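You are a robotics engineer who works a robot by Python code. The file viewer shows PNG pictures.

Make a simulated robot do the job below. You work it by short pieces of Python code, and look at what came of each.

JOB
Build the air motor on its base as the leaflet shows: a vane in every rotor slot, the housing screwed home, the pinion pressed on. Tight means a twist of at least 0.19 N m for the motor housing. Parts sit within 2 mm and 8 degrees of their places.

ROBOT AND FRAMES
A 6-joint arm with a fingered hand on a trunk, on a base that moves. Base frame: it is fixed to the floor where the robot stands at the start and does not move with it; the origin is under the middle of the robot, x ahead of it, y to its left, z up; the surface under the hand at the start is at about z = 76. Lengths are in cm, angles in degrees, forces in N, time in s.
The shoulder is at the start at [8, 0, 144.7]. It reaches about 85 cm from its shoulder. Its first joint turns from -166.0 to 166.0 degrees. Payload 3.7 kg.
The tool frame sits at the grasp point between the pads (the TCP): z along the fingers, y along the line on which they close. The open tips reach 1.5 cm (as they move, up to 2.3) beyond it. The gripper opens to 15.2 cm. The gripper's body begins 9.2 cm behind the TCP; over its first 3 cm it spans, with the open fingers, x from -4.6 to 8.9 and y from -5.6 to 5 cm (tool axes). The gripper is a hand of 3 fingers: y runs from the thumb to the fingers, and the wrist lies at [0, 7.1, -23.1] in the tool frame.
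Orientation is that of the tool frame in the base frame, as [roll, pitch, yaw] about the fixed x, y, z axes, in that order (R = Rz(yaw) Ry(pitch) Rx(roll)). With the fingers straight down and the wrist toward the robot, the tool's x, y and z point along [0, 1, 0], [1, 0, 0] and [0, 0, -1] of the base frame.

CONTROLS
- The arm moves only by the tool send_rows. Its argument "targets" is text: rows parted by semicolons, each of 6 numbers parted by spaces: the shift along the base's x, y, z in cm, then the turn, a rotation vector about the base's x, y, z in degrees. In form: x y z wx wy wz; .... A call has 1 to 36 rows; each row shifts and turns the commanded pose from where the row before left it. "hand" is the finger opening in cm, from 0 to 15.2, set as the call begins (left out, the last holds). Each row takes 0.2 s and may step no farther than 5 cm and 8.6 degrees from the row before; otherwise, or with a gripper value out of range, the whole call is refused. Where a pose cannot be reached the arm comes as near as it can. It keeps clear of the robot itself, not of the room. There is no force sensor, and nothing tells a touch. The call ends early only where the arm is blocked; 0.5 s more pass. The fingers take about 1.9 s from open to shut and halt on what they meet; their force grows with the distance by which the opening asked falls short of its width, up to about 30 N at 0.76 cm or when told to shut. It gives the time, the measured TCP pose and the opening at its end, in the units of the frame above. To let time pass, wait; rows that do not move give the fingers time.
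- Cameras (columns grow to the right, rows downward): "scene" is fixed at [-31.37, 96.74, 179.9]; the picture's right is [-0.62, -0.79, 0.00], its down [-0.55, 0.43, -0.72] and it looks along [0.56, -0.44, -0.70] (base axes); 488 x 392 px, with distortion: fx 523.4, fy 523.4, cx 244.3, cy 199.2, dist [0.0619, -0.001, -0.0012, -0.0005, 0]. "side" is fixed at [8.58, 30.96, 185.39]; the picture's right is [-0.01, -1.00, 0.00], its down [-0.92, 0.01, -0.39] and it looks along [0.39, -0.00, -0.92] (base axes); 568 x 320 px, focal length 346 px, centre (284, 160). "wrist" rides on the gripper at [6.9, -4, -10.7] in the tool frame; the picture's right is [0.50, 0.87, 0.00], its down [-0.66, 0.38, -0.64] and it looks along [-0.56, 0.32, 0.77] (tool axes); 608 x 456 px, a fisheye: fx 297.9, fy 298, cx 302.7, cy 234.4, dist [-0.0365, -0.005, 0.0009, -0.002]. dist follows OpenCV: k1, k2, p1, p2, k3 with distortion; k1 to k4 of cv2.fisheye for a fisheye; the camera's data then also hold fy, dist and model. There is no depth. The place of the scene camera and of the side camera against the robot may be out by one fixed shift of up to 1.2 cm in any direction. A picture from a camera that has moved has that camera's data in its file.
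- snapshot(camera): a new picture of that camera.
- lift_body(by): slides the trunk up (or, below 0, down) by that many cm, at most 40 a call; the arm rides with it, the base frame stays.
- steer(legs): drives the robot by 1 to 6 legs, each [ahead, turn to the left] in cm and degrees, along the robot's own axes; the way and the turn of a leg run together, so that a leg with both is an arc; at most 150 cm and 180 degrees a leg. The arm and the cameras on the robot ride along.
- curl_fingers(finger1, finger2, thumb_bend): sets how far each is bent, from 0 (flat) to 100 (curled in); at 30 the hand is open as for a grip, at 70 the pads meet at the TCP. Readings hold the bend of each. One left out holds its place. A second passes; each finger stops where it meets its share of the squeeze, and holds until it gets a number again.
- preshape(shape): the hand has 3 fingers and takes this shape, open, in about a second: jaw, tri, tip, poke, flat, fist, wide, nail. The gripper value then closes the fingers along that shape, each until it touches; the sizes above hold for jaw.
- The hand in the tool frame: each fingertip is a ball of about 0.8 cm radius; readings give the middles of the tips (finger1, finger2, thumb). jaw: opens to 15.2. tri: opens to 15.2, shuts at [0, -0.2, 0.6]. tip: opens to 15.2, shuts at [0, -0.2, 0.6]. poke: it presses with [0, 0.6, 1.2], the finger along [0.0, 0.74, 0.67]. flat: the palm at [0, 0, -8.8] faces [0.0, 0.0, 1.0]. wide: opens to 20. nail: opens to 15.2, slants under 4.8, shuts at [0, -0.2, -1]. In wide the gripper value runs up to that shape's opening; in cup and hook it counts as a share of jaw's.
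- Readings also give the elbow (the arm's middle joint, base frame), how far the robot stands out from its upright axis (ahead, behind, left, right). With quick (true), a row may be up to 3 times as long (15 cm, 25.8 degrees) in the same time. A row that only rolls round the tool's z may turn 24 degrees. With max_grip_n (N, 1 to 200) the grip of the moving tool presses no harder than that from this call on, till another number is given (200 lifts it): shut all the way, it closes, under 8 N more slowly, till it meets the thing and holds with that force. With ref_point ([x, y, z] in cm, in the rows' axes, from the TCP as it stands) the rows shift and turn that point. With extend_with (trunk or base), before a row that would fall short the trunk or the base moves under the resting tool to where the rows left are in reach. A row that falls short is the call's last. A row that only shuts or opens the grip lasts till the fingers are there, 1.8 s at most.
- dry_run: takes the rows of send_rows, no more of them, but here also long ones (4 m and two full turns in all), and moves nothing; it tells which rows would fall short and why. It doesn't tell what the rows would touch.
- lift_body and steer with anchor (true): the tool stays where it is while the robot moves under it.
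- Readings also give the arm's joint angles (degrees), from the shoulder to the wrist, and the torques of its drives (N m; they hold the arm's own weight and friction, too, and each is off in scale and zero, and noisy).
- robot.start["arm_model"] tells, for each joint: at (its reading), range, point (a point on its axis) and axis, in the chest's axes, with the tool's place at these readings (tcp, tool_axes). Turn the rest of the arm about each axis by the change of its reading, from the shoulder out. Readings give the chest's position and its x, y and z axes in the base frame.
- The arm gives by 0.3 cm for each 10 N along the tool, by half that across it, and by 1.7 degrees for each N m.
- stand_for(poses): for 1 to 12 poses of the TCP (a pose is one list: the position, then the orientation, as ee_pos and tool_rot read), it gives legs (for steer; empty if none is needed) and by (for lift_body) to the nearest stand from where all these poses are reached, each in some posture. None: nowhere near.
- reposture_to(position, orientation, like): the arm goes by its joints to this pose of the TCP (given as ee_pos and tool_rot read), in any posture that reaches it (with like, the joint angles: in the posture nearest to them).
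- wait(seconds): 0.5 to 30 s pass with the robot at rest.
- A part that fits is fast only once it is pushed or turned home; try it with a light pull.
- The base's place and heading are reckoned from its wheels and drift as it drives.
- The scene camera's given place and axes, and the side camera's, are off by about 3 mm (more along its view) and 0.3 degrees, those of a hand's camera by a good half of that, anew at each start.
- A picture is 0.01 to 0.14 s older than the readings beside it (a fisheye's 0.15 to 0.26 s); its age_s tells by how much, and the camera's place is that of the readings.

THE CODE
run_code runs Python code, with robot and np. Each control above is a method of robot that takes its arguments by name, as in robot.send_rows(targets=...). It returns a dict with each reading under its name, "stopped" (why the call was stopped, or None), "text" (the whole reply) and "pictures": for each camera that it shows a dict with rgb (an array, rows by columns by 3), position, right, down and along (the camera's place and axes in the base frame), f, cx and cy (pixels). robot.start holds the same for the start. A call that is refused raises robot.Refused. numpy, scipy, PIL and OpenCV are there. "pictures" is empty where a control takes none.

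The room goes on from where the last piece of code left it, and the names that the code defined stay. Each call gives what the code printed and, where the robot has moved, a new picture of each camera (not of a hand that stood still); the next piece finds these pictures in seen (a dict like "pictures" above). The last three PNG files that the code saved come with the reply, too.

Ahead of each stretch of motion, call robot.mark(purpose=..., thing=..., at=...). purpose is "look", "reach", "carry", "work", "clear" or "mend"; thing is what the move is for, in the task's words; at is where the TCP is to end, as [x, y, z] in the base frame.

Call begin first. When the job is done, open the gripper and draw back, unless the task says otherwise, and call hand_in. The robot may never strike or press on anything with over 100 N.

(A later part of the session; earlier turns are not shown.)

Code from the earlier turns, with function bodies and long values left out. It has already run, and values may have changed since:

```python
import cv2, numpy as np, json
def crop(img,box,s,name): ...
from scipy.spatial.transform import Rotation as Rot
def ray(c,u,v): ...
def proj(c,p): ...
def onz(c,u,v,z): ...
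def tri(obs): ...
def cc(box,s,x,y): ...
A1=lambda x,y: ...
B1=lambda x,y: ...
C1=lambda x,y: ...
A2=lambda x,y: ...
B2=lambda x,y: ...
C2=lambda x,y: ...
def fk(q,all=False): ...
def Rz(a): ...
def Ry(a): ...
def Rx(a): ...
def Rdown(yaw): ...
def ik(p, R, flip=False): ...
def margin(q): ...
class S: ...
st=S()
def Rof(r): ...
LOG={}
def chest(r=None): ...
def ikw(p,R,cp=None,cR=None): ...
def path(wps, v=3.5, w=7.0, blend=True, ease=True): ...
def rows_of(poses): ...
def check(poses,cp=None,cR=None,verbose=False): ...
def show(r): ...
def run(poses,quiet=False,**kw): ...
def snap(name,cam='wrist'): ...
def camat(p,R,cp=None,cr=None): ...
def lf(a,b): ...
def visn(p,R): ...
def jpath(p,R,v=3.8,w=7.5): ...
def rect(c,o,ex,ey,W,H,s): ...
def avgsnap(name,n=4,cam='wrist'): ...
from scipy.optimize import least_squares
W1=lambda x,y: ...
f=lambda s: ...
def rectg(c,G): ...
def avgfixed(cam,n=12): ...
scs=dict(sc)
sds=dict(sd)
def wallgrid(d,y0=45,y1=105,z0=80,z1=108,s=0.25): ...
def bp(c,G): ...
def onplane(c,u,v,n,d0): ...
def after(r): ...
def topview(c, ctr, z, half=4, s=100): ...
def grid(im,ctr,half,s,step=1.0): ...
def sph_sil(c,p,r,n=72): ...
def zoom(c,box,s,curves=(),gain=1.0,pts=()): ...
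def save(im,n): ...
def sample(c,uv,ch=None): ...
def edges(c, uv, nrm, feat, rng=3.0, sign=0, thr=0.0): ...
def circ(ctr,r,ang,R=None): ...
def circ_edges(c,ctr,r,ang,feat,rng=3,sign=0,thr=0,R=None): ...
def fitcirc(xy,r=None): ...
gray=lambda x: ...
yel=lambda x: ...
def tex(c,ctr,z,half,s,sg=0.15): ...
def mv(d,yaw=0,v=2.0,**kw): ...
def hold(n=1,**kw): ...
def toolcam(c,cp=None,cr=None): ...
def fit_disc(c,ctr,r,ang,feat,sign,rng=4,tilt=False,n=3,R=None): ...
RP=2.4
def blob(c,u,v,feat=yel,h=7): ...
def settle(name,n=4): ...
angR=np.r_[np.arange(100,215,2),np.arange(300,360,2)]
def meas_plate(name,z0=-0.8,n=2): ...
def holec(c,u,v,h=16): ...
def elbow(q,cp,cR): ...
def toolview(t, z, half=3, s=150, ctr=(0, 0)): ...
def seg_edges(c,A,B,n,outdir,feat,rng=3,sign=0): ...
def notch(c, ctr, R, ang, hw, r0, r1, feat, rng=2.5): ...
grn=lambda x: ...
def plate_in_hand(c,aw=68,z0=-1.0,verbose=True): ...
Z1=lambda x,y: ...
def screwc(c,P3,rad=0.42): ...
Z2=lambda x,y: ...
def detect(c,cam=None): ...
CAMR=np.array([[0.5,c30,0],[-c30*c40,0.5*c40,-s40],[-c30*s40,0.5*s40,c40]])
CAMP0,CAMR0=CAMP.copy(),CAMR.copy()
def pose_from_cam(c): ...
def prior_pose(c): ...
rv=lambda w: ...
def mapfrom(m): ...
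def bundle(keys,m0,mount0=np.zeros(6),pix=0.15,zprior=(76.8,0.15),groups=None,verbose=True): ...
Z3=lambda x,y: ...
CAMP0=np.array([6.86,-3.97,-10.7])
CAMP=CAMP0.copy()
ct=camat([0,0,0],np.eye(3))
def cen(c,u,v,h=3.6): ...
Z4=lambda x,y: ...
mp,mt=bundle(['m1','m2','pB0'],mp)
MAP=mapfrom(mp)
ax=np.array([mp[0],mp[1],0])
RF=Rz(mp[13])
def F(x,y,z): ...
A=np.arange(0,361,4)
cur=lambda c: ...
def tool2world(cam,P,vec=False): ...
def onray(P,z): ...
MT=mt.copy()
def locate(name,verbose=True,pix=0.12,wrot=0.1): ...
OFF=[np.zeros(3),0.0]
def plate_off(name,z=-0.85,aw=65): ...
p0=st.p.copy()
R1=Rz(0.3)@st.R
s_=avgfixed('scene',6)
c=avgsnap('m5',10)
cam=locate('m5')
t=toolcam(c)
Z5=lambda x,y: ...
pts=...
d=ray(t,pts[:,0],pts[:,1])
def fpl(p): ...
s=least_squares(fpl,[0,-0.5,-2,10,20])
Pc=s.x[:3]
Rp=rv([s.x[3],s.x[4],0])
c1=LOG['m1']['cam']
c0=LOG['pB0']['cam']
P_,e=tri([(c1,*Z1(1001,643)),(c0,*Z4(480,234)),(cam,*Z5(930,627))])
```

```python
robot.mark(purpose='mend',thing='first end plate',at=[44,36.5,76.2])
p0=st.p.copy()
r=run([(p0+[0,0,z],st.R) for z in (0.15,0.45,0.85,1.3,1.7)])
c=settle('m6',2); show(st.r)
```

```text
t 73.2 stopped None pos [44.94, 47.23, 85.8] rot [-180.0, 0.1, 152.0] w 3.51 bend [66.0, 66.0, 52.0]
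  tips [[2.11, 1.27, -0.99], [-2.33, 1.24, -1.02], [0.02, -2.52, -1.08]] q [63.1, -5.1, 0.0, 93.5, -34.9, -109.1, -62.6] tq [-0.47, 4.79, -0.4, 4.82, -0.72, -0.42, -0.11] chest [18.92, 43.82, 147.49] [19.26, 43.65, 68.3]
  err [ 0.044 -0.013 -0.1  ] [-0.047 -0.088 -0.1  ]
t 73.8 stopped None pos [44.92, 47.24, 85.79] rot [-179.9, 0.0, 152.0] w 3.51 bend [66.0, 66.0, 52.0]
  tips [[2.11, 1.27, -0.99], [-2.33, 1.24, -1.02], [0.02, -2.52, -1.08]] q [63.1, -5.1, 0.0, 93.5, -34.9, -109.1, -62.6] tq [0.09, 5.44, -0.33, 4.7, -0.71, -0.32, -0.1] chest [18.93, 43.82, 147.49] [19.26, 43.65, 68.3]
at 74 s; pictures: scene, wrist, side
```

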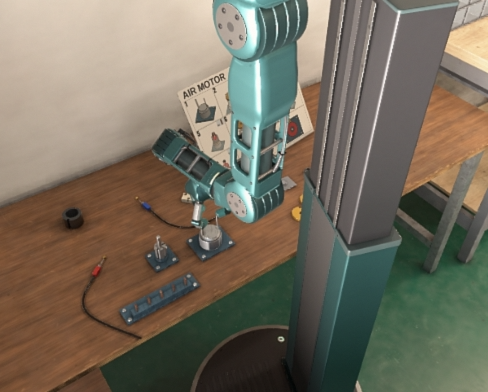

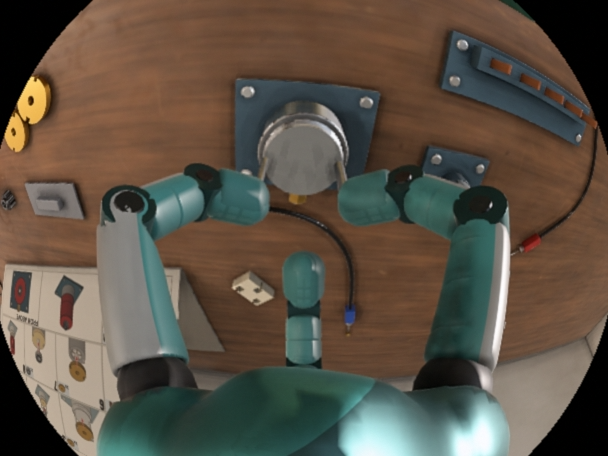

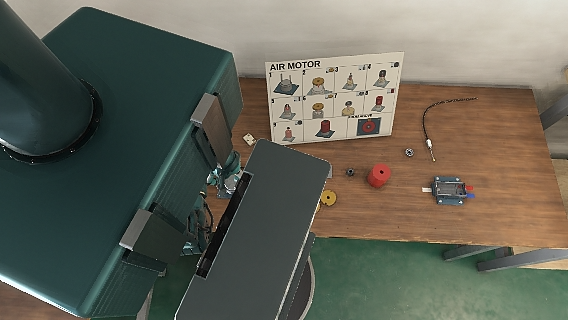

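```python
c=settle('m7',8); cam=locate('m7')
sd_=avgfixed('side',6)
save(zoom(sd_,(295,160,365,235),12),'a.png')
save(zoom(cam,(0,60,90,170),9),'b.png')
save(grid(topview(cam,[40,20],76.75,7,60),[40,20],7,60),'c.png')
```

```text
m7 n 7 rms 0.18 d [-0.006  0.053  0.121 -0.068 -0.074  0.076] fit [45.01  47.414 85.894] fit-cmd [ 0.114  0.17  -0.006] sd [0.016 0.011 0.018]
at 74 s; pictures: scene, wrist, side, a.png, b.png, c.png
```

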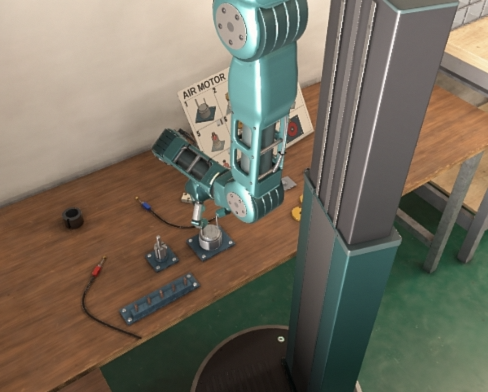

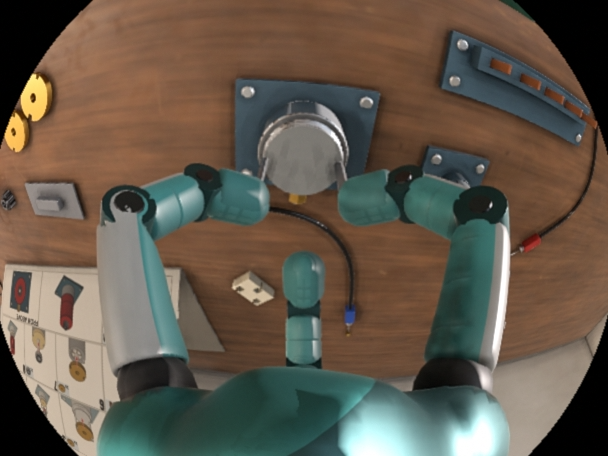

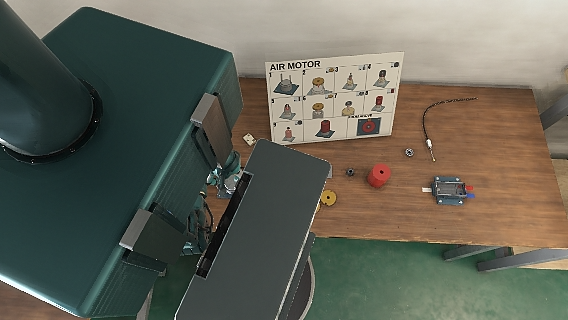

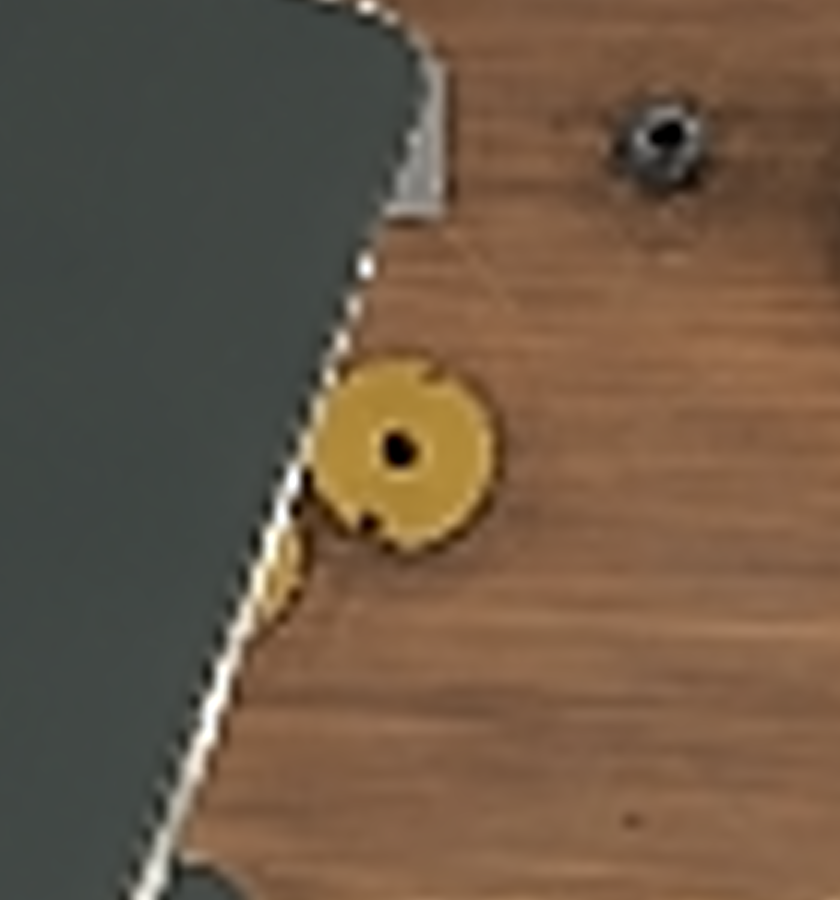

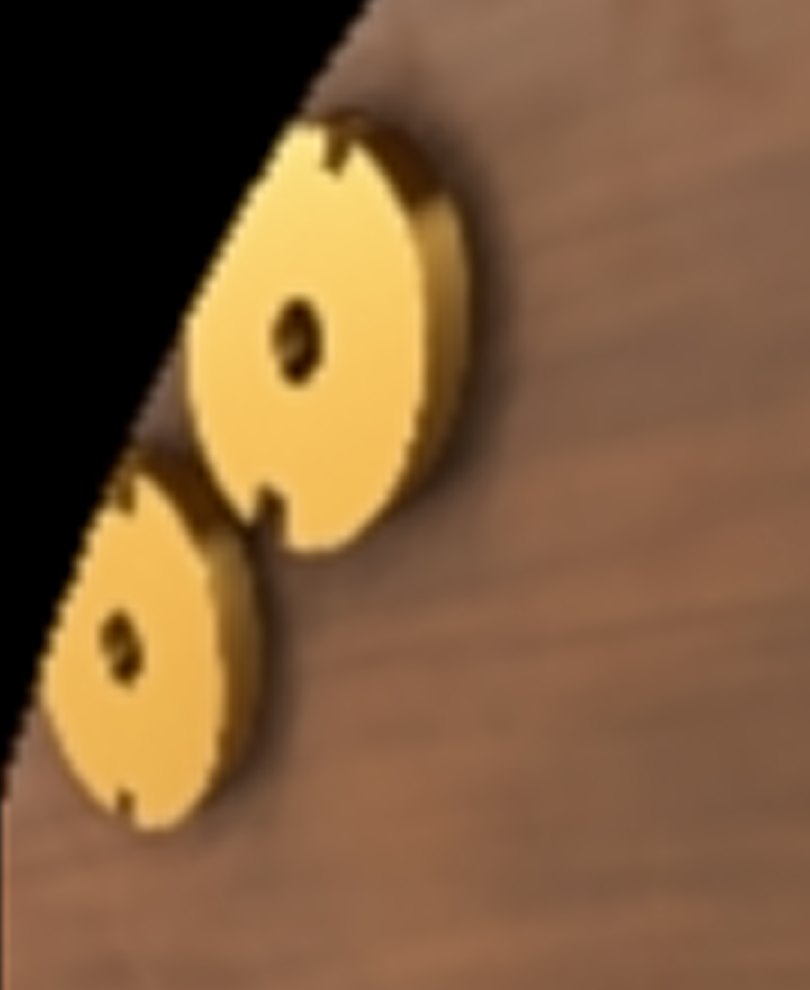

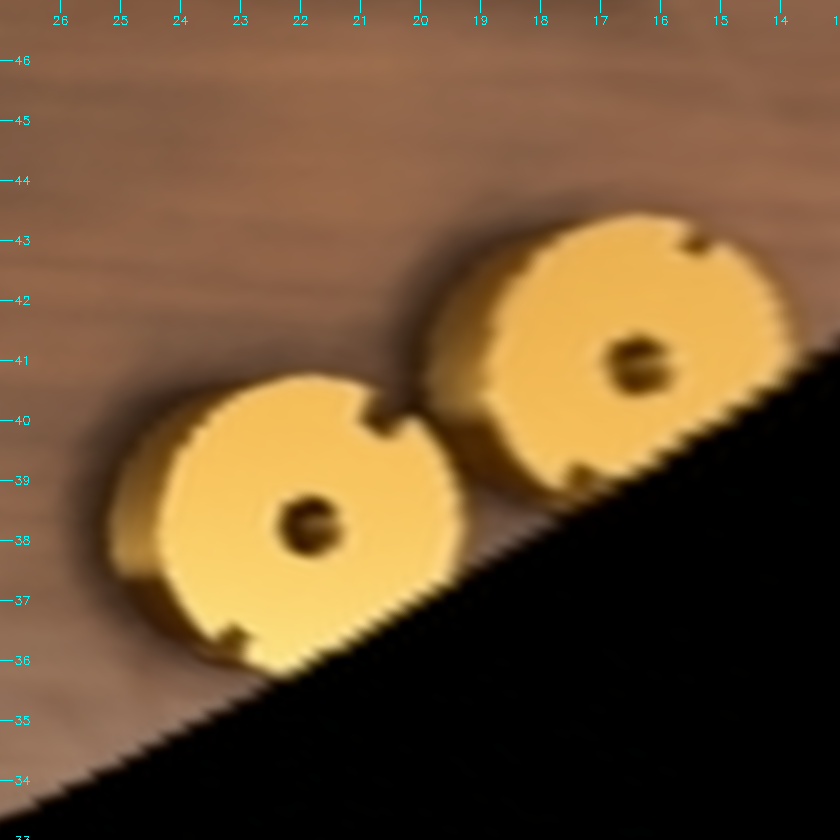

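```python
def plan(wps,v=3.0,w=7.0,show_=False,H=None):
    ps=path(wps,v=v,w=w); cp,cR=chest()
    if H is not None: cp=cp.copy(); cp[2]=H
    qs=[ikw(a,b,cp,cR) for a,b in ps]; ms=np.array([margin(q) for q in qs])
    jump=max([np.abs(qs[i+1]-qs[i]).max() for i in range(len(qs)-1) if qs[i] is not None and qs[i+1] is not None]+[0])
    print('rows',len(ps),'min margin',ms.min().round(1),'at',ms.argmin(),'max joint step',round(jump,1),'last q',qs[-1])
    if show_:
        for (a,b),q,m in zip(ps,qs,ms): print(a,round(Rot.from_matrix(b).as_euler('xyz',degrees=True)[2]),q,round(m,1))
    return ps
ps=plan([([44.5,40,86.0],Rdown(146)),([43,33,83],Rdown(120)),([40.5,26,81],Rdown(72)),([38.25,21.85,81],Rdown(31))],show_=True)
cp,cR=chest(); print(ikw([38.25,21.85,75.8],Rdown(31),cp-[0,0,5],cR))
```

```text
rows 21 min margin 7.0 at 0 max joint step 6.5 last q [ 128.783   27.344    0.      36.349   -1.043 -103.686   -1.451]
[44.826 45.96  85.918] 151 [  66.237   -5.357    0.      93.769  -35.433 -108.014  -64.349] 7.0
[44.67  43.109 85.957] 149 [  72.731   -5.088    0.      93.582  -36.561 -105.675  -67.859] 9.3
[44.514 40.258 85.996] 146 [  79.089   -4.265    0.      92.823  -37.49  -103.344  -71.16 ] 11.7
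[44.15  38.369 85.301] 140 [  83.757   -2.735    0.      89.678  -36.898 -103.03   -68.843] 12.0
[43.766 36.575 84.532] 133 [  88.176   -0.899    0.      85.968  -36.072 -102.854  -65.853] 12.1
[43.382 34.781 83.763] 127 [  92.468    1.223    0.      81.833  -35.129 -102.591  -62.685] 12.4
[42.997 32.993 82.998] 120 [  96.598    3.639    0.      77.223  -34.047 -102.209  -59.296] 12.8
[42.65  32.021 82.72 ] 113 [  99.284    5.352    0.      74.462  -32.5   -103.483  -55.344] 11.5
[42.303 31.05  82.443] 107 [ 101.963    7.138    0.      71.528  -30.773 -104.56   -51.29 ] 10.4
[41.956 30.078 82.165] 100 [ 104.627    9.003    0.      68.406  -28.867 -105.416  -47.129] 9.6
[41.609 29.106 81.887] 93 [ 107.268   10.952    0.      65.072  -26.786 -106.02   -42.861] 9.0
[41.262 28.134 81.61 ] 87 [ 109.879   12.997    0.      61.497  -24.537 -106.338  -38.494] 8.7
[40.915 27.163 81.332] 80 [ 112.455   15.153    0.      57.637  -22.132 -106.328  -34.038] 8.7
[40.568 26.191 81.055] 73 [ 114.99    17.447    0.      53.427  -19.586 -105.934  -29.512] 9.1
[40.206 25.458 81.   ] 67 [ 117.26    19.149    0.      50.575  -16.872 -106.136  -25.051] 8.9
[39.841 24.784 81.   ] 60 [ 119.463   20.681    0.      48.058  -14.044 -106.3    -20.592] 8.7
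[39.475 24.109 81.   ] 53 [ 121.65    22.214    0.      45.478  -11.133 -106.183  -16.129] 8.8
[39.109 23.435 81.   ] 47 [ 123.814   23.746    0.      42.833   -8.16  -105.781  -11.684] 9.2
[38.744 22.76  81.   ] 40 [ 125.951   25.276    0.      40.122   -5.145 -105.088   -7.282] 9.9
[38.378 22.086 81.   ] 33 [ 128.055   26.807    0.      37.341   -2.108 -104.101   -2.948] 10.9
[38.25 21.85 81.  ] 31 [ 128.783   27.344    0.      36.349   -1.043 -103.686   -1.451] 11.3
[ 128.783   27.845    0.      34.888   -1.039 -102.726   -1.433]
at 74 s; pictures: none, as the robot has not moved
```

```python
print(robot.dry_run(targets=rows_of(ps))['text'])
```

```text
every row is in reach
fingertips at the last pose, as now bent (base frame): [[40.9, 22.0, 82.0], [37.0, 19.7, 82.0], [37.0, 24.2, 82.0]]
at 74 s; pictures: scene, wrist, side
```

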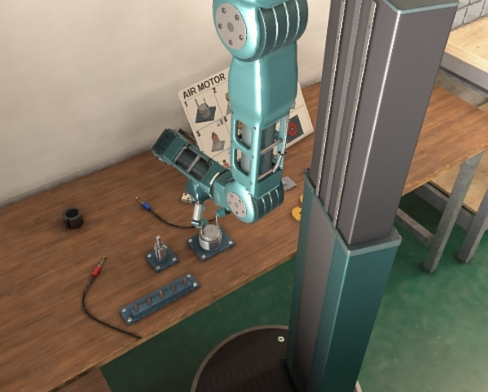

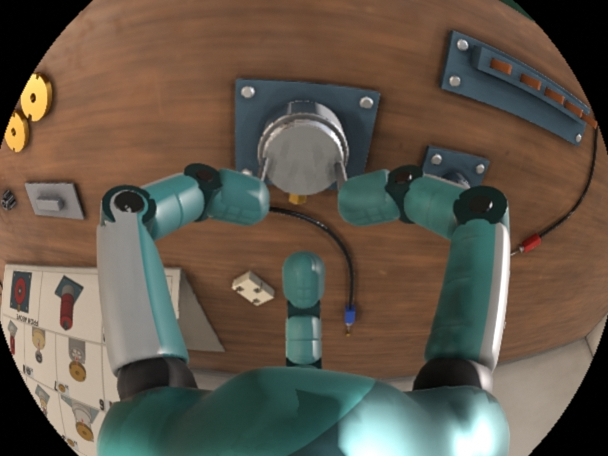

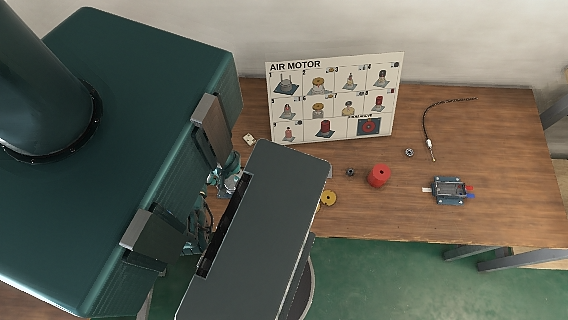

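```python
cp,cR=chest(); C0=np.array([cp[0],cp[1],0])
for z in (85,90,95,100):
    print(z,[(cR.T@(onz(scs,*p,z)-C0))[:2] for p in ((307,170),(350,249),(402,237))])
for z in (155,160,165): print(z,[(cR.T@(onz(sds,*p,z)-C0))[:2] for p in ((260,142),(331,164))],[(cR.T@(onz(scs,*p,z)-C0))[:2] for p in ((398,12),(457,5))])
q=ikw([38.25,21.85,81],Rdown(31)); print(fk(q,True)[2])
```

```text
85 [array([-16.614, -33.072]), array([-15.971,  -3.509]), array([-29.595,  -3.479])]
90 [array([-14.119, -27.831]), array([-13.51 ,   0.184]), array([-26.421,   0.213])]
95 [array([-11.625, -22.59 ]), array([-11.05 ,   3.878]), array([-23.247,   3.906])]
100 [array([ -9.131, -17.349]), array([-8.589,  7.572]), array([-20.074,   7.598])]
155 [array([-7.568, -7.581]), array([-14.894,  -7.877])] [array([-0.481, 18.904]), array([-7.309, 19.378])]
160 [array([-8.797, -5.465]), array([-14.943,  -5.713])] [array([ 5.692, 28.335]), array([ 0.202, 28.716])]
165 [array([-10.027,  -3.349]), array([-14.992,  -3.549])] [array([11.866, 37.766]), array([ 7.712, 38.055])]
[[  7.99    0.01    9.83 ]
 [  7.99    0.01    0.01 ]
 [  5.041  -3.655  -9.092]
 [ -3.783 -14.636 -28.7  ]
 [ -7.517 -19.279 -35.553]
 [-17.506 -31.714 -43.444]
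 [-14.785 -28.13  -48.804]]
at 74 s; pictures: none, as the robot has not moved
```

```python
robot.mark(purpose='mend',thing='first end plate',at=[38.25,21.85,75.9])
r=robot.steer(legs=[[-9,0]]); after(r)
c=settle('s2a',6); st.p=prior_pose(c)[0]; st.R=Rdown(Rot.from_matrix(prior_pose(c)[1]).as_euler('xyz',degrees=True)[2]); c['pc']=st.p.copy()
print(st.p,st.r['tool_rot'])
cam=camat(*prior_pose(c),CAMP0+MT[:3],CAMR0@rv(MT[3:]).T); cam['f32']=c['f32']; cam['rgb']=c['rgb']
save(zoom(cam,(0,0,608,300),2.2,pts=[proj(cam,np.array(list(MAP.values())))]),'a.png')
```

```text
t 76.0 stopped None pos [41.68, 39.34, 85.7] rot [-179.9, 0.0, 152.0] w 3.51 bend [66.0, 66.0, 52.0]
  tips [[2.11, 1.27, -0.99], [-2.33, 1.24, -1.02], [-0.03, -2.57, -0.84]] q [63.1, -5.1, 0.0, 93.5, -34.8, -109.1, -62.6] tq [0.02, 5.22, -0.38, 4.72, -0.73, -0.35, -0.11] chest [15.62, 35.97, 147.31] [15.75, 35.78, 68.3]
[41.632 39.136 85.794] [-180.0, 0.0, 152.0]
at 77 s; pictures: scene, wrist, side, a.png
```

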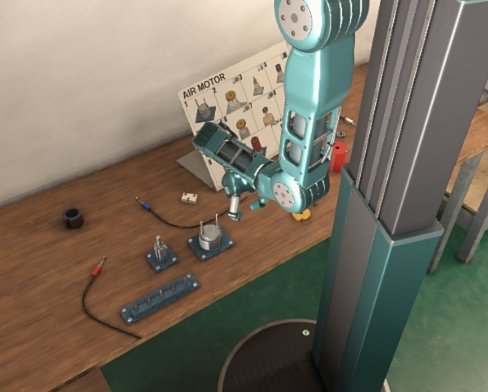

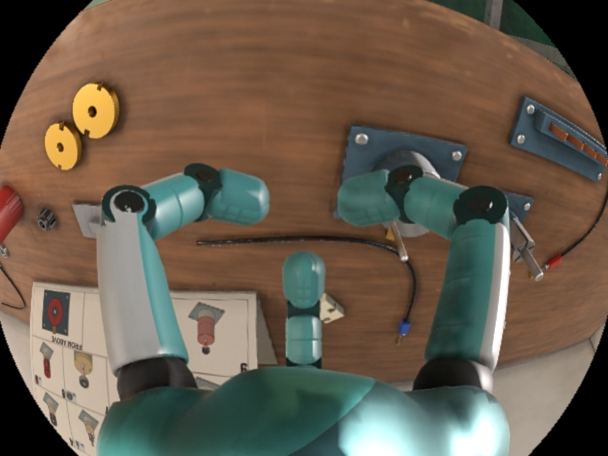

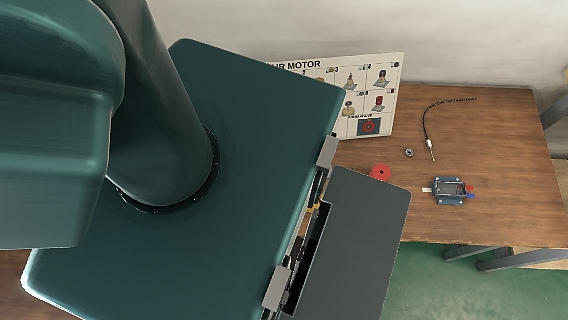

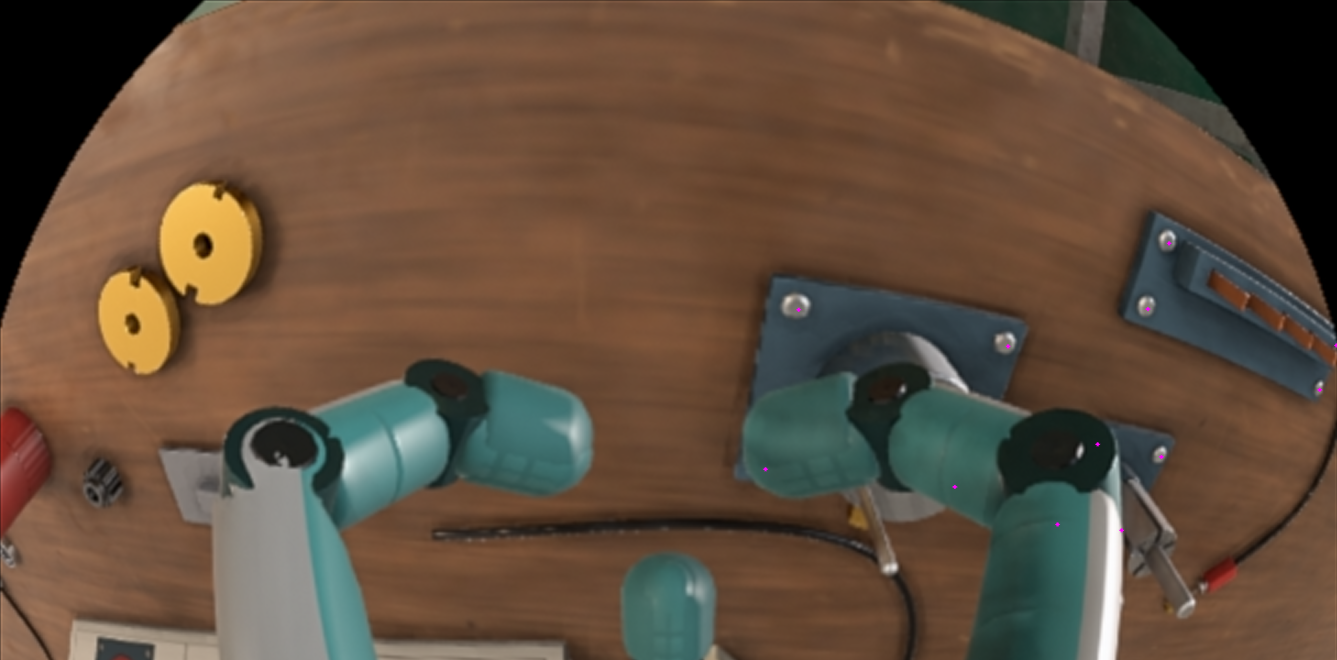

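```python
cam=locate('s2a',wrot=0.15); OFF[0]=LOG['s2a']['fit'][0]-prior_pose(LOG['s2a'])[0]; OFF[0][2]=0; print(OFF)
ZT=76.02
def plate_table(cam,ctr,aw):
    ctr=np.array([ctr[0],ctr[1],ZT+0.7])
    e,s_,ok=circ_edges(cam,ctr,0.5,np.arange(0,360,10),grn,3,1); hx,hr=fitcirc(onz(cam,e[ok,0],e[ok,1],ctr[2])[:,:2]); ctr[:2]=hx[:2]
    a=notch(cam,ctr,np.eye(3),aw,0.33,1.95,2.25,grn); b=notch(cam,ctr,np.eye(3),aw+180,0.22,2.1,2.28,grn)
    return ctr,aw+np.degrees(((a[0]+a[1])/2+(b[0]+b[1])/2)/4.3),hx[2]
pb=plate_table(cam,[38.25,21.85],-34); pa_=plate_table(cam,[40.95,16.35],154); print(pb,pa_)
save(grid(topview(cam,[39.5,19],ZT+0.7,6,80),[39.5,19],6,80),'a.png')
tg=pb[0]-OFF[0]; yw=pb[1]+175
ps=plan([([39.3,27,81.5],Rdown(145)),([tg[0],tg[1],77.6],Rdown(yw))],v=3.2)
cp,cR=chest(); print(ikw([tg[0],tg[1],75.7],Rdown(yw)),ikw([45,47.4,85.8],Rdown(262)),ikw([45,47.4,80],Rdown(262)))
```

```text
s2a n 5 rms 0.08 d [ 0.131  0.124  0.081 -0.094  0.038  0.079] fit [41.763 39.261 85.875] fit-cmd [0.131 0.124 0.081] sd [0.029 0.015 0.047]
[array([0.131, 0.124, 0.   ]), 0.0]
(array([38.223, 21.869, 76.72 ]), np.float64(-33.48645803607256), np.float64(0.5100829945781318)) (array([40.889, 16.444, 76.72 ]), np.float64(153.8472817352551), np.float64(0.5011018719117808))
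rows 8 min margin 7.8 at 0 max joint step 7.5 last q [101.618   3.536   0.     64.838 -41.184 -76.75  -72.017]
[101.621   5.818   0.     57.055 -42.186 -72.639 -68.227] [  52.829  -15.653    0.     102.89   -19.144  -51.253 -149.427] [  52.839  -12.847    0.      87.479  -23.699  -39.5   -142.982]
at 77 s; pictures: a.png
```

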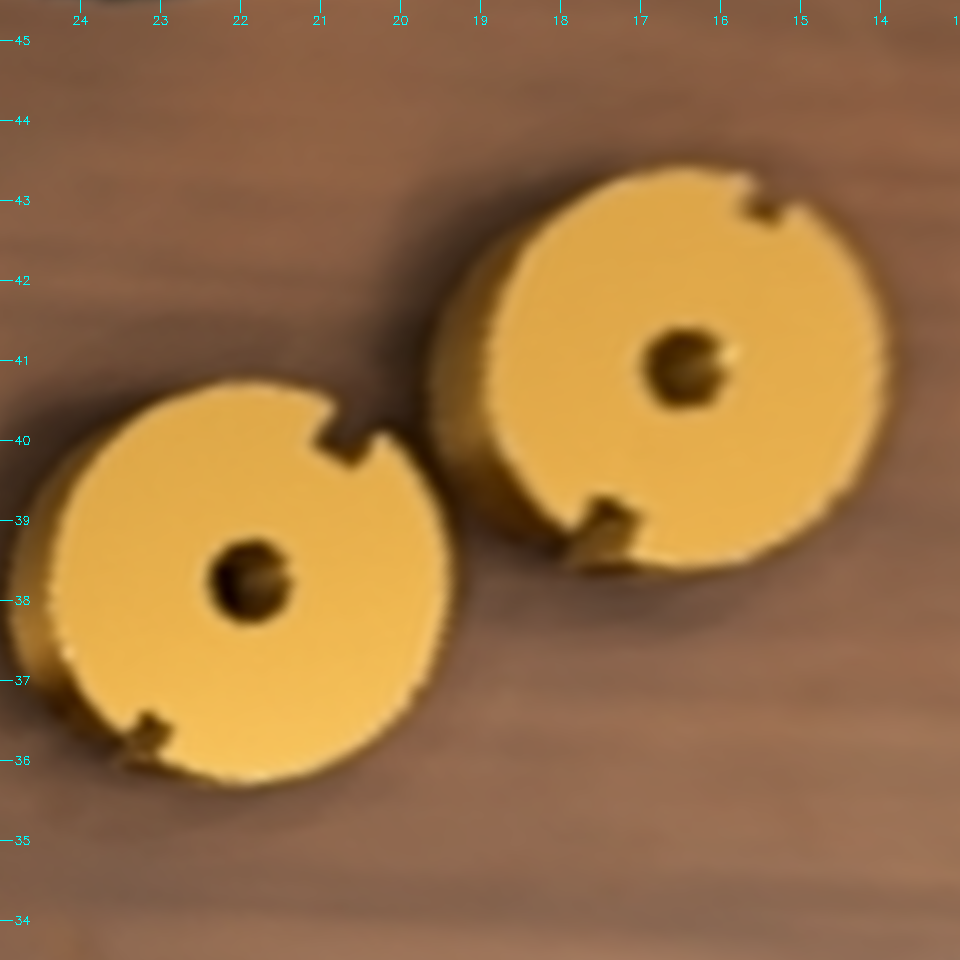

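```python
RP=2.5
for k in ('pB4','pB10','pB14','pB19','pB22','m1','m2','m3'):
    t=toolcam(LOG[k]); z0={'pB4':1.2,'pB10':1.3,'pB14':-0.2}.get(k,-0.45)
    ctr=fit_disc(t,[-0.25,0.15,z0],RP,angR,yel,-1,rng=5)[0]; tp=LOG[k]['tips'][:,:2]; x,_=fitcirc(tp)
    print(k,ctr,'tips centre',x)
VA=CAMR0[2]
def bundle(keys,m0,mount0,mprior,msig,groups=None,pix=0.15,verbose=True,fixscale=False):
    pri=[prior_pose(LOG[k]) for k in keys]; ng=0 if groups is None else max(groups)
    def unpack(x):
        m=x[:16]; mt=x[16:22]; cams=[]; poses=[]
        for i,k in enumerate(keys):
            d=x[22+6*i:28+6*i]; p=pri[i][0]+d[:3]; R=rv(d[3:])@pri[i][1]
            if groups is not None and groups[i]>0:
                g=x[22+6*len(keys)+3*(groups[i]-1):][:3]; o=np.array([45,47.5,0.]); p=Rz(g[2])@(p-o)+o+[g[0],g[1],0]; R=Rz(g[2])@R
            poses.append((p,R)); cams.append(camat(p,R,CAMP0+mt[:3],CAMR0@rv(mt[3:]).T))
        return m,mt,cams,poses
    def f(x):
        m,mt,cams,_=unpack(x); M=mapfrom(m); o=[]
        for i,k in enumerate(keys):
            ob=LOG[k]['obs']
            if ob: o.append(((proj(cams[i],np.array([M[n] for n in ob]))-np.array(list(ob.values())))/pix).ravel())
            d=x[22+6*i:28+6*i]; o+= [d[:3]/0.06,d[3:]/0.08]
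        dm=mt[:3]-mprior
        o+=[CAMR0@dm/msig,mt[3:]/0.25,[(m[13]-m[14])/0.03,(m[13]-m[15])/0.03,(m[6]-m[7])/0.005],x[22+6*len(keys):]/1.0]
        if fixscale: o.append((m[[2,3,6,10]]-[3.3,4.1,2.3,1.5])/0.003)
        return np.concatenate(o)
    s=least_squares(f,np.r_[m0,mount0,np.zeros(6*len(keys)+3*ng)],loss='soft_l1',f_scale=2)
    m,mt,cams,poses=unpack(s.x); cov=np.linalg.pinv(s.jac.T@s.jac); sd_=np.sqrt(np.diag(cov))
    for i,k in enumerate(keys):
        LOG[k]['fit']=poses[i]; cams[i]['f32']=LOG[k]['f32']; cams[i]['rgb']=LOG[k]['rgb']; LOG[k]['cam']=cams[i]
        if verbose:
            M=mapfrom(m); ob=LOG[k]['obs']; rr=proj(cams[i],np.array([M[n] for n in ob]))-np.array(list(ob.values()))
            print(k,'d',s.x[22+6*i:28+6*i],'rms',np.sqrt((rr**2).mean()).round(2),len(ob))
    print('cost',round(s.cost,1),'map',m,'\nmount',mt,'+-',sd_[16:22],'\ngroups',s.x[22+6*len(keys):])
    return m,mt,s.x[22+6*len(keys):]
KEYS=['m1','m2','m3','m4','m5','m7','pB0','s2a']; GR=[0,0,0,0,0,0,0,1]
a_=bundle(KEYS,mp,MT,np.zeros(3),np.array([0.15,0.15,0.5]),GR)
b_=bundle(KEYS,mp,MT,np.array([0.27,-0.16,-0.42]),np.array([0.04,0.04,0.08]),GR)
```

```text
pB4 [-0.245  0.19   1.269] tips centre [ 0.08  -0.073  3.217]
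pB10 [-0.226  0.21   1.358] tips centre [0.052 0.001 2.552]
pB14 [-0.269  0.119 -0.204] tips centre [ 0.015 -0.11   3.06 ]
pB19 [-0.291  0.145 -0.495] tips centre [-0.011 -0.051  3.149]
pB22 [-0.234  0.104 -0.527] tips centre [-0.011 -0.051  3.149]
m1 [-0.328  0.13  -0.343] tips centre [-0.011 -0.085  3.166]
m2 [-0.393  0.179 -0.275] tips centre [-0.11  -0.141  3.112]
m3 [-0.316  0.146 -0.418] tips centre [-0.001 -0.087  3.163]
m1 d [ 0.047 -0.133 -0.051  0.008 -0.029 -0.04 ] rms 0.16 9
m2 d [ 0.009  0.087 -0.01  -0.045  0.024  0.04 ] rms 0.09 7
m3 d [-0.094 -0.051  0.006 -0.053 -0.01  -0.019] rms 0.08 7
m4 d [ 0.03   0.016 -0.021  0.026 -0.019  0.034] rms 0.08 7
m5 d [ 0.004  0.017 -0.028 -0.001 -0.027  0.068] rms 0.1 6
m7 d [ 0.016  0.023  0.054 -0.021 -0.022  0.026] rms 0.13 7
pB0 d [-0.029  0.01   0.043 -0.017  0.109 -0.139] rms 0.14 9
s2a d [ 0.     0.     0.009 -0.017  0.036  0.   ] rms 0.06 5
cost 41.0 map [44.96  47.349  3.312  4.112 48.17  60.18   2.314  2.315 38.024 66.738  1.511  8.598 76.434 -3.1   -3.12  -3.097] 
mount [ 0.164 -0.027 -0.144  0.105 -0.272  0.004] +- [0.146 0.125 0.269 0.088 0.096 0.214] 
groups [0.12  0.07  0.047]
m1 d [ 0.037 -0.107 -0.038  0.01  -0.024 -0.041] rms 0.16 9
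m2 d [ 0.013  0.083 -0.011 -0.049  0.023  0.039] rms 0.09 7
m3 d [-0.089 -0.055  0.003 -0.057 -0.011 -0.02 ] rms 0.08 7
m4 d [ 0.034  0.014 -0.027  0.02  -0.018  0.034] rms 0.08 7
m5 d [ 0.008  0.014 -0.035 -0.005 -0.027  0.067] rms 0.1 6
m7 d [ 0.019  0.02   0.051 -0.026 -0.022  0.025] rms 0.13 7
pB0 d [-0.039  0.014  0.059 -0.014  0.153 -0.159] rms 0.14 9
s2a d [ 0.     0.     0.004 -0.022  0.037  0.   ] rms 0.06 5
cost 41.2 map [44.849 47.278  3.321  4.123 48.091 60.141  2.321  2.322 37.927 66.736  1.516  8.625 76.646 -3.2   -3.221 -3.196] 
mount [ 0.263 -0.148 -0.412  0.081 -0.281  0.102] +- [0.053 0.044 0.066 0.087 0.094 0.152] 
groups [0.102 0.051 0.048]
at 77 s; pictures: none, as the robot has not moved
```

```python
mp,MT,g=bundle(KEYS,b_[0],b_[1],np.array([0.31,-0.18,-0.43]),np.array([0.03,0.03,0.08]),GR,verbose=False,fixscale=True)
def adopt():
    global MAP,CAMP,CAMR,ct,ax,RF
    MAP=mapfrom(mp); CAMP=CAMP0+MT[:3]; CAMR=CAMR0@rv(MT[3:]).T; ct=camat([0,0,0],np.eye(3)); ax=np.array([mp[0],mp[1],0]); RF=Rz(mp[13])
adopt(); OFF=[np.array([g[0],g[1],0]),g[2]]
def tool2world(cam,P,vec=False):
    Rc=np.array([cam['right'],cam['down'],cam['along']])
    if vec: return np.array(P)@CAMR.T@Rc
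    return cam['position']+((np.array(P)-CAMP)@CAMR.T)@Rc
def onray(P,z): return CAMP+(np.array(P)-CAMP)*(z-CAMP[2])/(P[2]-CAMP[2])
for k in ('pB3','pB10','pB14','pB18','pB19','pB22','m1','m2','m3'):
    t=toolcam(LOG[k]); z0={'pB3':0.7,'pB10':0.9,'pB14':-0.65}.get(k,-0.9)
    print(k,fit_disc(t,[0,0,z0],RP,angR,yel,-1,rng=5)[0],LOG[k]['tips'][:,2])
c1,c0,c5,c6=[LOG[k]['cam'] for k in ('m1','pB0','m5','s2a')]
Z6=lambda x,y:cc((0,0),2.2,x,y)
P_,e=tri([(c1,*Z1(1001,643)),(c0,*Z4(480,234)),(c5,*Z5(930,627))]); print('thick top',RF.T@(P_-ax),e)
P_,e=tri([(c1,*cc((268,20),28,355,520)),(c6,*Z6(890,568))]); print('thin top',RF.T@(P_-ax),e)
P_,e=tri([(c1,*Z2(535,1048)),(c0,*Z4(356,618)),(c6,*Z6(1186,608))]); print('rotor tip',P_,e)
ZT=mp[12]-0.55
pb=plate_table(c6,[38.15,21.95],-34); pa_=plate_table(c6,[40.8,16.55],154); print(pb,pa_)
tg=pb[0]-OFF[0]; yw=pb[1]+175
robot.mark(purpose='reach',thing='first end plate',at=[round(tg[0],1),round(tg[1],1),75.9])
ps=plan([([39.3,27,81.5],Rdown(145)),([tg[0],tg[1],77.7],Rdown(yw))],v=3.2)
r=run(ps,hand=5.1); c=settle('g1'); show(st.r); t=toolcam(c)
angS=np.r_[np.arange(10,160,2),np.arange(190,235,2),np.arange(300,345,2)]
ctr,ab,res_,n=fit_disc(t,[0,0,1.0],RP,angS,yel,-1,rng=7); print(ctr,res_,n,st.R@ctr)
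save(zoom(t,(190,130,420,310),5,[proj(t,circ(ctr,RP,np.arange(0,361,3))),proj(t,circ(ctr+[0,0,0.7],RP,np.arange(-80,20,3)))]+[proj(t,sph_sil(t,x,0.8)) for x in c['tips']],1.1),'a.png')
```

```text
cost 47.1 map [44.811 47.308  3.3    4.099 48.041 60.1    2.303  2.308 37.943 66.676  1.503  8.591 76.743 -3.239 -3.26  -3.235] 
mount [ 0.273 -0.135 -0.382  0.04  -0.251  0.126] +- [0.054 0.039 0.07  0.075 0.092 0.153] 
groups [0.135 0.104 0.049]
pB3 [-0.032 -0.121  0.704] [0.52 0.54 0.66]
pB10 [-0.004  0.041  0.925] [0.43 0.39 0.43]
pB14 [-0.039 -0.049 -0.635] [-1.04 -0.96 -0.91]
pB18 [-0.089 -0.028 -0.769] [-0.8  -0.94 -0.9 ]
pB19 [-0.06  -0.024 -0.926] [-0.99 -1.   -1.02]
pB22 [-0.    -0.066 -0.96 ] [-0.99 -1.   -1.02]
m1 [-0.097 -0.039 -0.775] [-0.99 -1.   -1.09]
m2 [-0.165  0.012 -0.705] [-1.01 -1.   -1.09]
m3 [-0.083 -0.024 -0.852] [-0.97 -1.03 -1.09]
thick top [ 0.006  2.212 85.467] [array([-0.32, -0.03]), array([0.06, 0.2 ]), array([-0.35, -0.03])]
thin top [ 0.02  -2.239 85.451] [array([-0.58,  0.09]), array([ 0.53, -0.26])]
rotor tip [47.985 60.089 84.44 ] [array([-0.78,  0.64]), array([0.16, 0.03]), array([ 0.41, -0.63])]
(array([37.91 , 21.799, 76.893]), np.float64(-33.6595380113051), np.float64(0.5096328799766777)) (array([40.563, 16.376, 76.893]), np.float64(153.73383941127466), np.float64(0.5053891368458646))
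rows 8 min margin 7.8 at 0 max joint step 7.1 last q [102.057   3.032   0.     65.71  -41.18  -76.864 -72.456]
t 78.5 stopped None pos [37.88, 21.8, 77.63] rot [-179.9, -0.1, 141.7] w 5.02 bend [60.0, 60.0, 49.0]
  tips [[2.83, 1.74, -0.86], [-2.88, 1.71, -0.85], [0.03, -3.32, -0.7]] q [102.0, 3.2, 0.0, 65.3, -41.3, -76.6, -72.6] tq [-0.49, 7.36, -0.31, 4.82, -0.94, -0.34, -0.07] chest [15.63, 35.77, 147.38] [15.76, 35.79, 68.3]
  err [ 0.105  0.105 -0.07 ] [-0.016  0.141  0.36 ]
t 79.0 stopped None pos [37.89, 21.83, 77.66] rot [-179.8, 0.0, 141.7] w 5.02 bend [60.0, 60.0, 49.0]
  tips [[2.83, 1.74, -0.86], [-2.88, 1.71, -0.85], [0.03, -3.32, -0.7]] q [101.8, 3.1, 0.0, 65.4, -41.4, -76.8, -72.5] tq [-0.02, 7.25, -0.33, 4.54, -0.78, -0.27, -0.06] chest [15.63, 35.77, 147.38] [15.76, 35.79, 68.3]
[-0.224  0.029  0.923] 0.007854765274707631 112 [ 0.193 -0.117 -0.923]
at 79 s; pictures: scene, wrist, side, a.png
```

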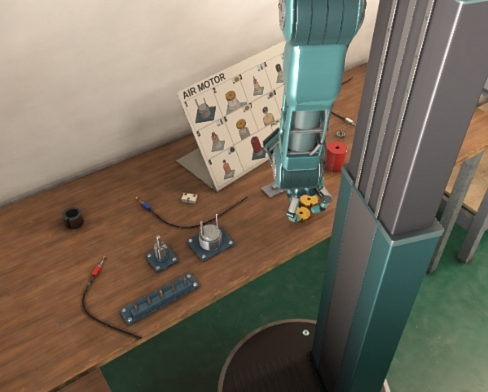

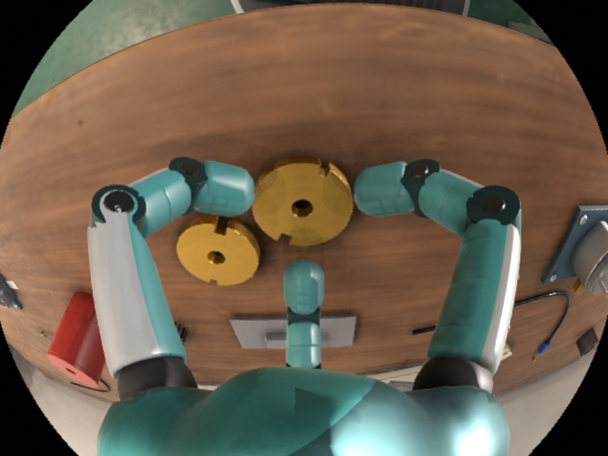

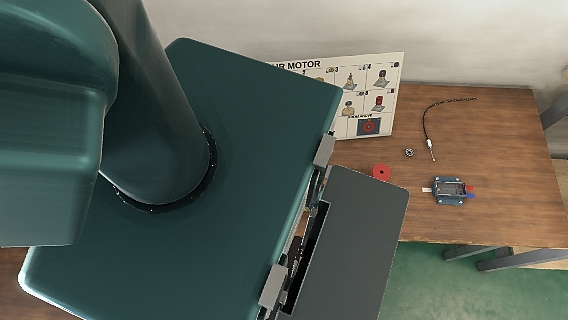

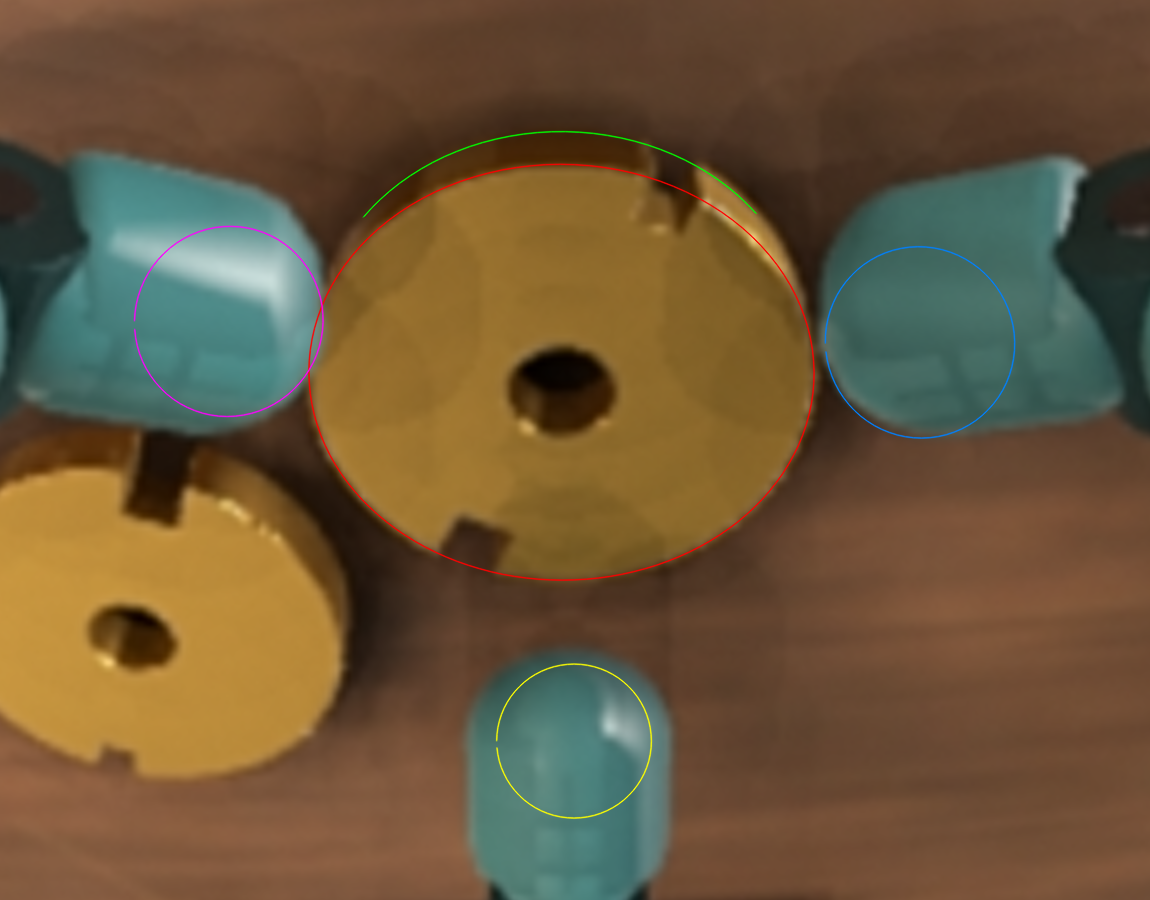

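```python
ZT=76.04
d=st.R@ctr; p0=st.p.copy(); dz=-(ctr[2]+0.79+0.12)
r=run([(p0+[d[0],d[1],dz*f_],st.R) for f_ in (0.3,0.6,0.85,1.0)])
r=run([(st.p+[0,0,-0.04],st.R),(st.p+[0,0,-0.08],st.R),(st.p+[0,0,-0.1],st.R)],hand=0,max_grip_n=5)
c=settle('g2'); show(st.r); t=toolcam(c)
ctr,ab,res_,n=fit_disc(t,[0,0,-0.9],RP,angS,yel,-1,rng=6); print(ctr,res_,n,fit_disc(t,ctr,RP,angS,yel,-1,tilt=True))
```

```text
t 80.2 stopped None pos [38.1, 21.63, 76.09] rot [-179.8, 0.0, 141.7] w 5.02 bend [60.0, 60.0, 48.0]
  tips [[2.83, 1.74, -0.86], [-2.88, 1.71, -0.85], [-0.05, -3.36, -0.79]] q [101.9, 5.5, 0.0, 58.3, -42.2, -73.2, -69.3] tq [0.26, 7.22, -0.41, 3.94, -0.59, -0.09, -0.07] chest [15.6, 35.81, 147.39] [15.76, 35.79, 68.3]
  err [0.132 0.052 0.223] [-0.157  0.124  0.36 ]
t 81.3 stopped None pos [38.05, 21.64, 75.86] rot [-179.8, -0.1, 141.7] w 4.71 bend [62.0, 63.0, 49.0]
  tips [[2.76, 1.62, -1.03], [-2.69, 1.53, -0.99], [0.05, -3.04, -0.94]] q [101.8, 5.8, 0.0, 57.3, -42.4, -72.8, -68.7] tq [0.4, 8.66, -0.36, 3.57, -0.55, 0.08, 0.03] chest [15.58, 35.82, 147.38] [15.76, 35.79, 68.3]
  err [0.082 0.062 0.093] [-0.094  0.203  0.36 ]
t 81.8 stopped None pos [38.06, 21.64, 75.84] rot [-179.8, 0.0, 141.7] w 4.74 bend [62.0, 63.0, 49.0]
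  tips [[2.76, 1.62, -1.03], [-2.69, 1.53, -0.99], [0.05, -3.04, -0.94]] q [101.9, 5.8, 0.0, 57.3, -42.3, -72.7, -68.8] tq [0.17, 8.19, -0.28, 3.79, -0.6, -0.03, 0.0] chest [15.59, 35.82, 147.38] [15.76, 35.79, 68.3]
[ 0.02   0.01  -0.895] 0.006876638401928092 106 (array([ 0.013,  0.011, -0.887]), array([-0.157, -0.033]), np.float64(0.006611692328533314), 106)
at 82 s; pictures: scene, wrist, side
```

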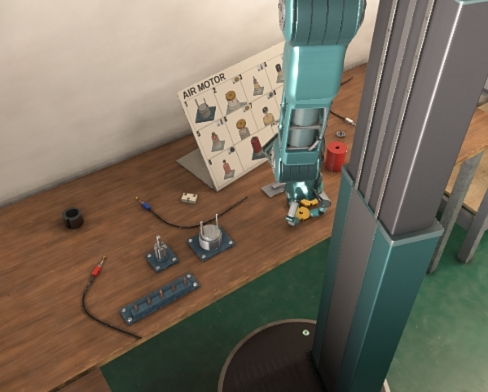

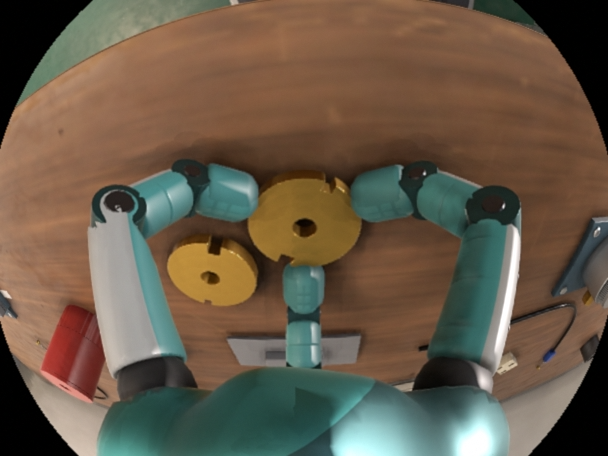

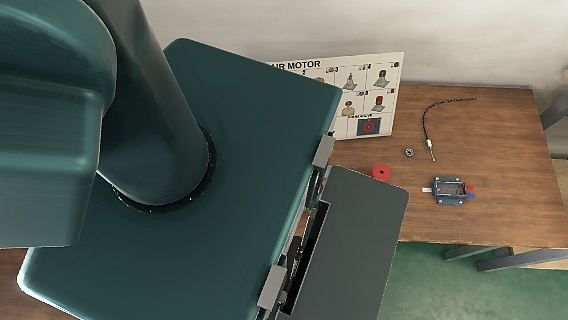

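```python
def plate_in_hand(c,aw,z0=-0.9,verbose=True):
    t=toolcam(c); ang=np.arange(0,360,2.); dd=lambda a:np.abs((ang-a+180)%360-180)
    ang=ang[(dd(aw)>13)&(dd(aw+180)>10)&(dd(30)>24)&(dd(270)>26)&(dd(150)>14)]
    ctr,ab,res_,n=fit_disc(t,[0,0,z0],RP,ang,yel,-1,rng=5); c2,ab,res2,n=fit_disc(t,ctr,RP,ang,yel,-1,tilt=True)
    e,s_,ok=circ_edges(t,ctr,0.51,np.arange(0,360,6),yel,2.5,1); hx,hr=fitcirc(onz(t,e[ok,0],e[ok,1],ctr[2])[:,:2])
    a=notch(t,ctr,np.eye(3),aw,0.35,2.0,2.35,yel); b=notch(t,ctr,np.eye(3),aw+180,0.24,2.18,2.38,yel)
    ma,mb=(a[0]+a[1])/2,(b[0]+b[1])/2; angle=aw+np.degrees((ma+mb)/(2.18+2.28))
    if verbose: print('plate',np.round(ctr,3),round(res_,4),'tilt',c2,ab,'hole',np.round(hx,3),'wide',np.round(a,3),'narrow',np.round(b,3),'angle',round(angle,2))
    return ctr,angle
pc,pa=plate_in_hand(c,175)
t=toolcam(c); save(np.clip(toolview(t,pc[2]).astype(float)*1.3,0,255).astype(np.uint8),'a.png')
robot.mark(purpose='carry',thing='first end plate',at=[44.7,47.2,80.3])
r=run([(st.p+[0,0,z],st.R) for z in (0.3,0.7,1.2)])
c=settle('g3'); pc,pa=plate_in_hand(c,pa)
```

```text
plate [ 0.021  0.01  -0.896] 0.0058 tilt [ 0.007  0.014 -0.879] [-0.247 -0.125] hole [0.021 0.02  0.504] wide [ 0.322 -0.296  1.893] narrow [ 0.235 -0.314  2.137] angle 174.66
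t 82.8 stopped None pos [38.05, 21.6, 77.01] rot [-179.8, 0.0, 141.7] w 4.71 bend [62.0, 63.0, 49.0]
  tips [[2.76, 1.62, -1.03], [-2.69, 1.53, -0.99], [0.05, -3.04, -0.94]] q [101.8, 4.4, 0.0, 62.1, -41.7, -75.3, -71.1] tq [0.34, 8.84, -0.27, 4.53, -0.83, -0.3, -0.11] chest [15.62, 35.79, 147.38] [15.76, 35.79, 68.3]
  err [0.082 0.022 0.043] [-0.157  0.124  0.36 ]
plate [ 0.017  0.009 -0.825] 0.0065 tilt [ 0.005  0.022 -0.804] [ 0.072 -0.448] hole [0.015 0.023 0.511] wide [ 0.343 -0.313  1.898] narrow [ 0.238 -0.214  2.169] angle 175.01
at 83 s; pictures: scene, wrist, side, a.png
```

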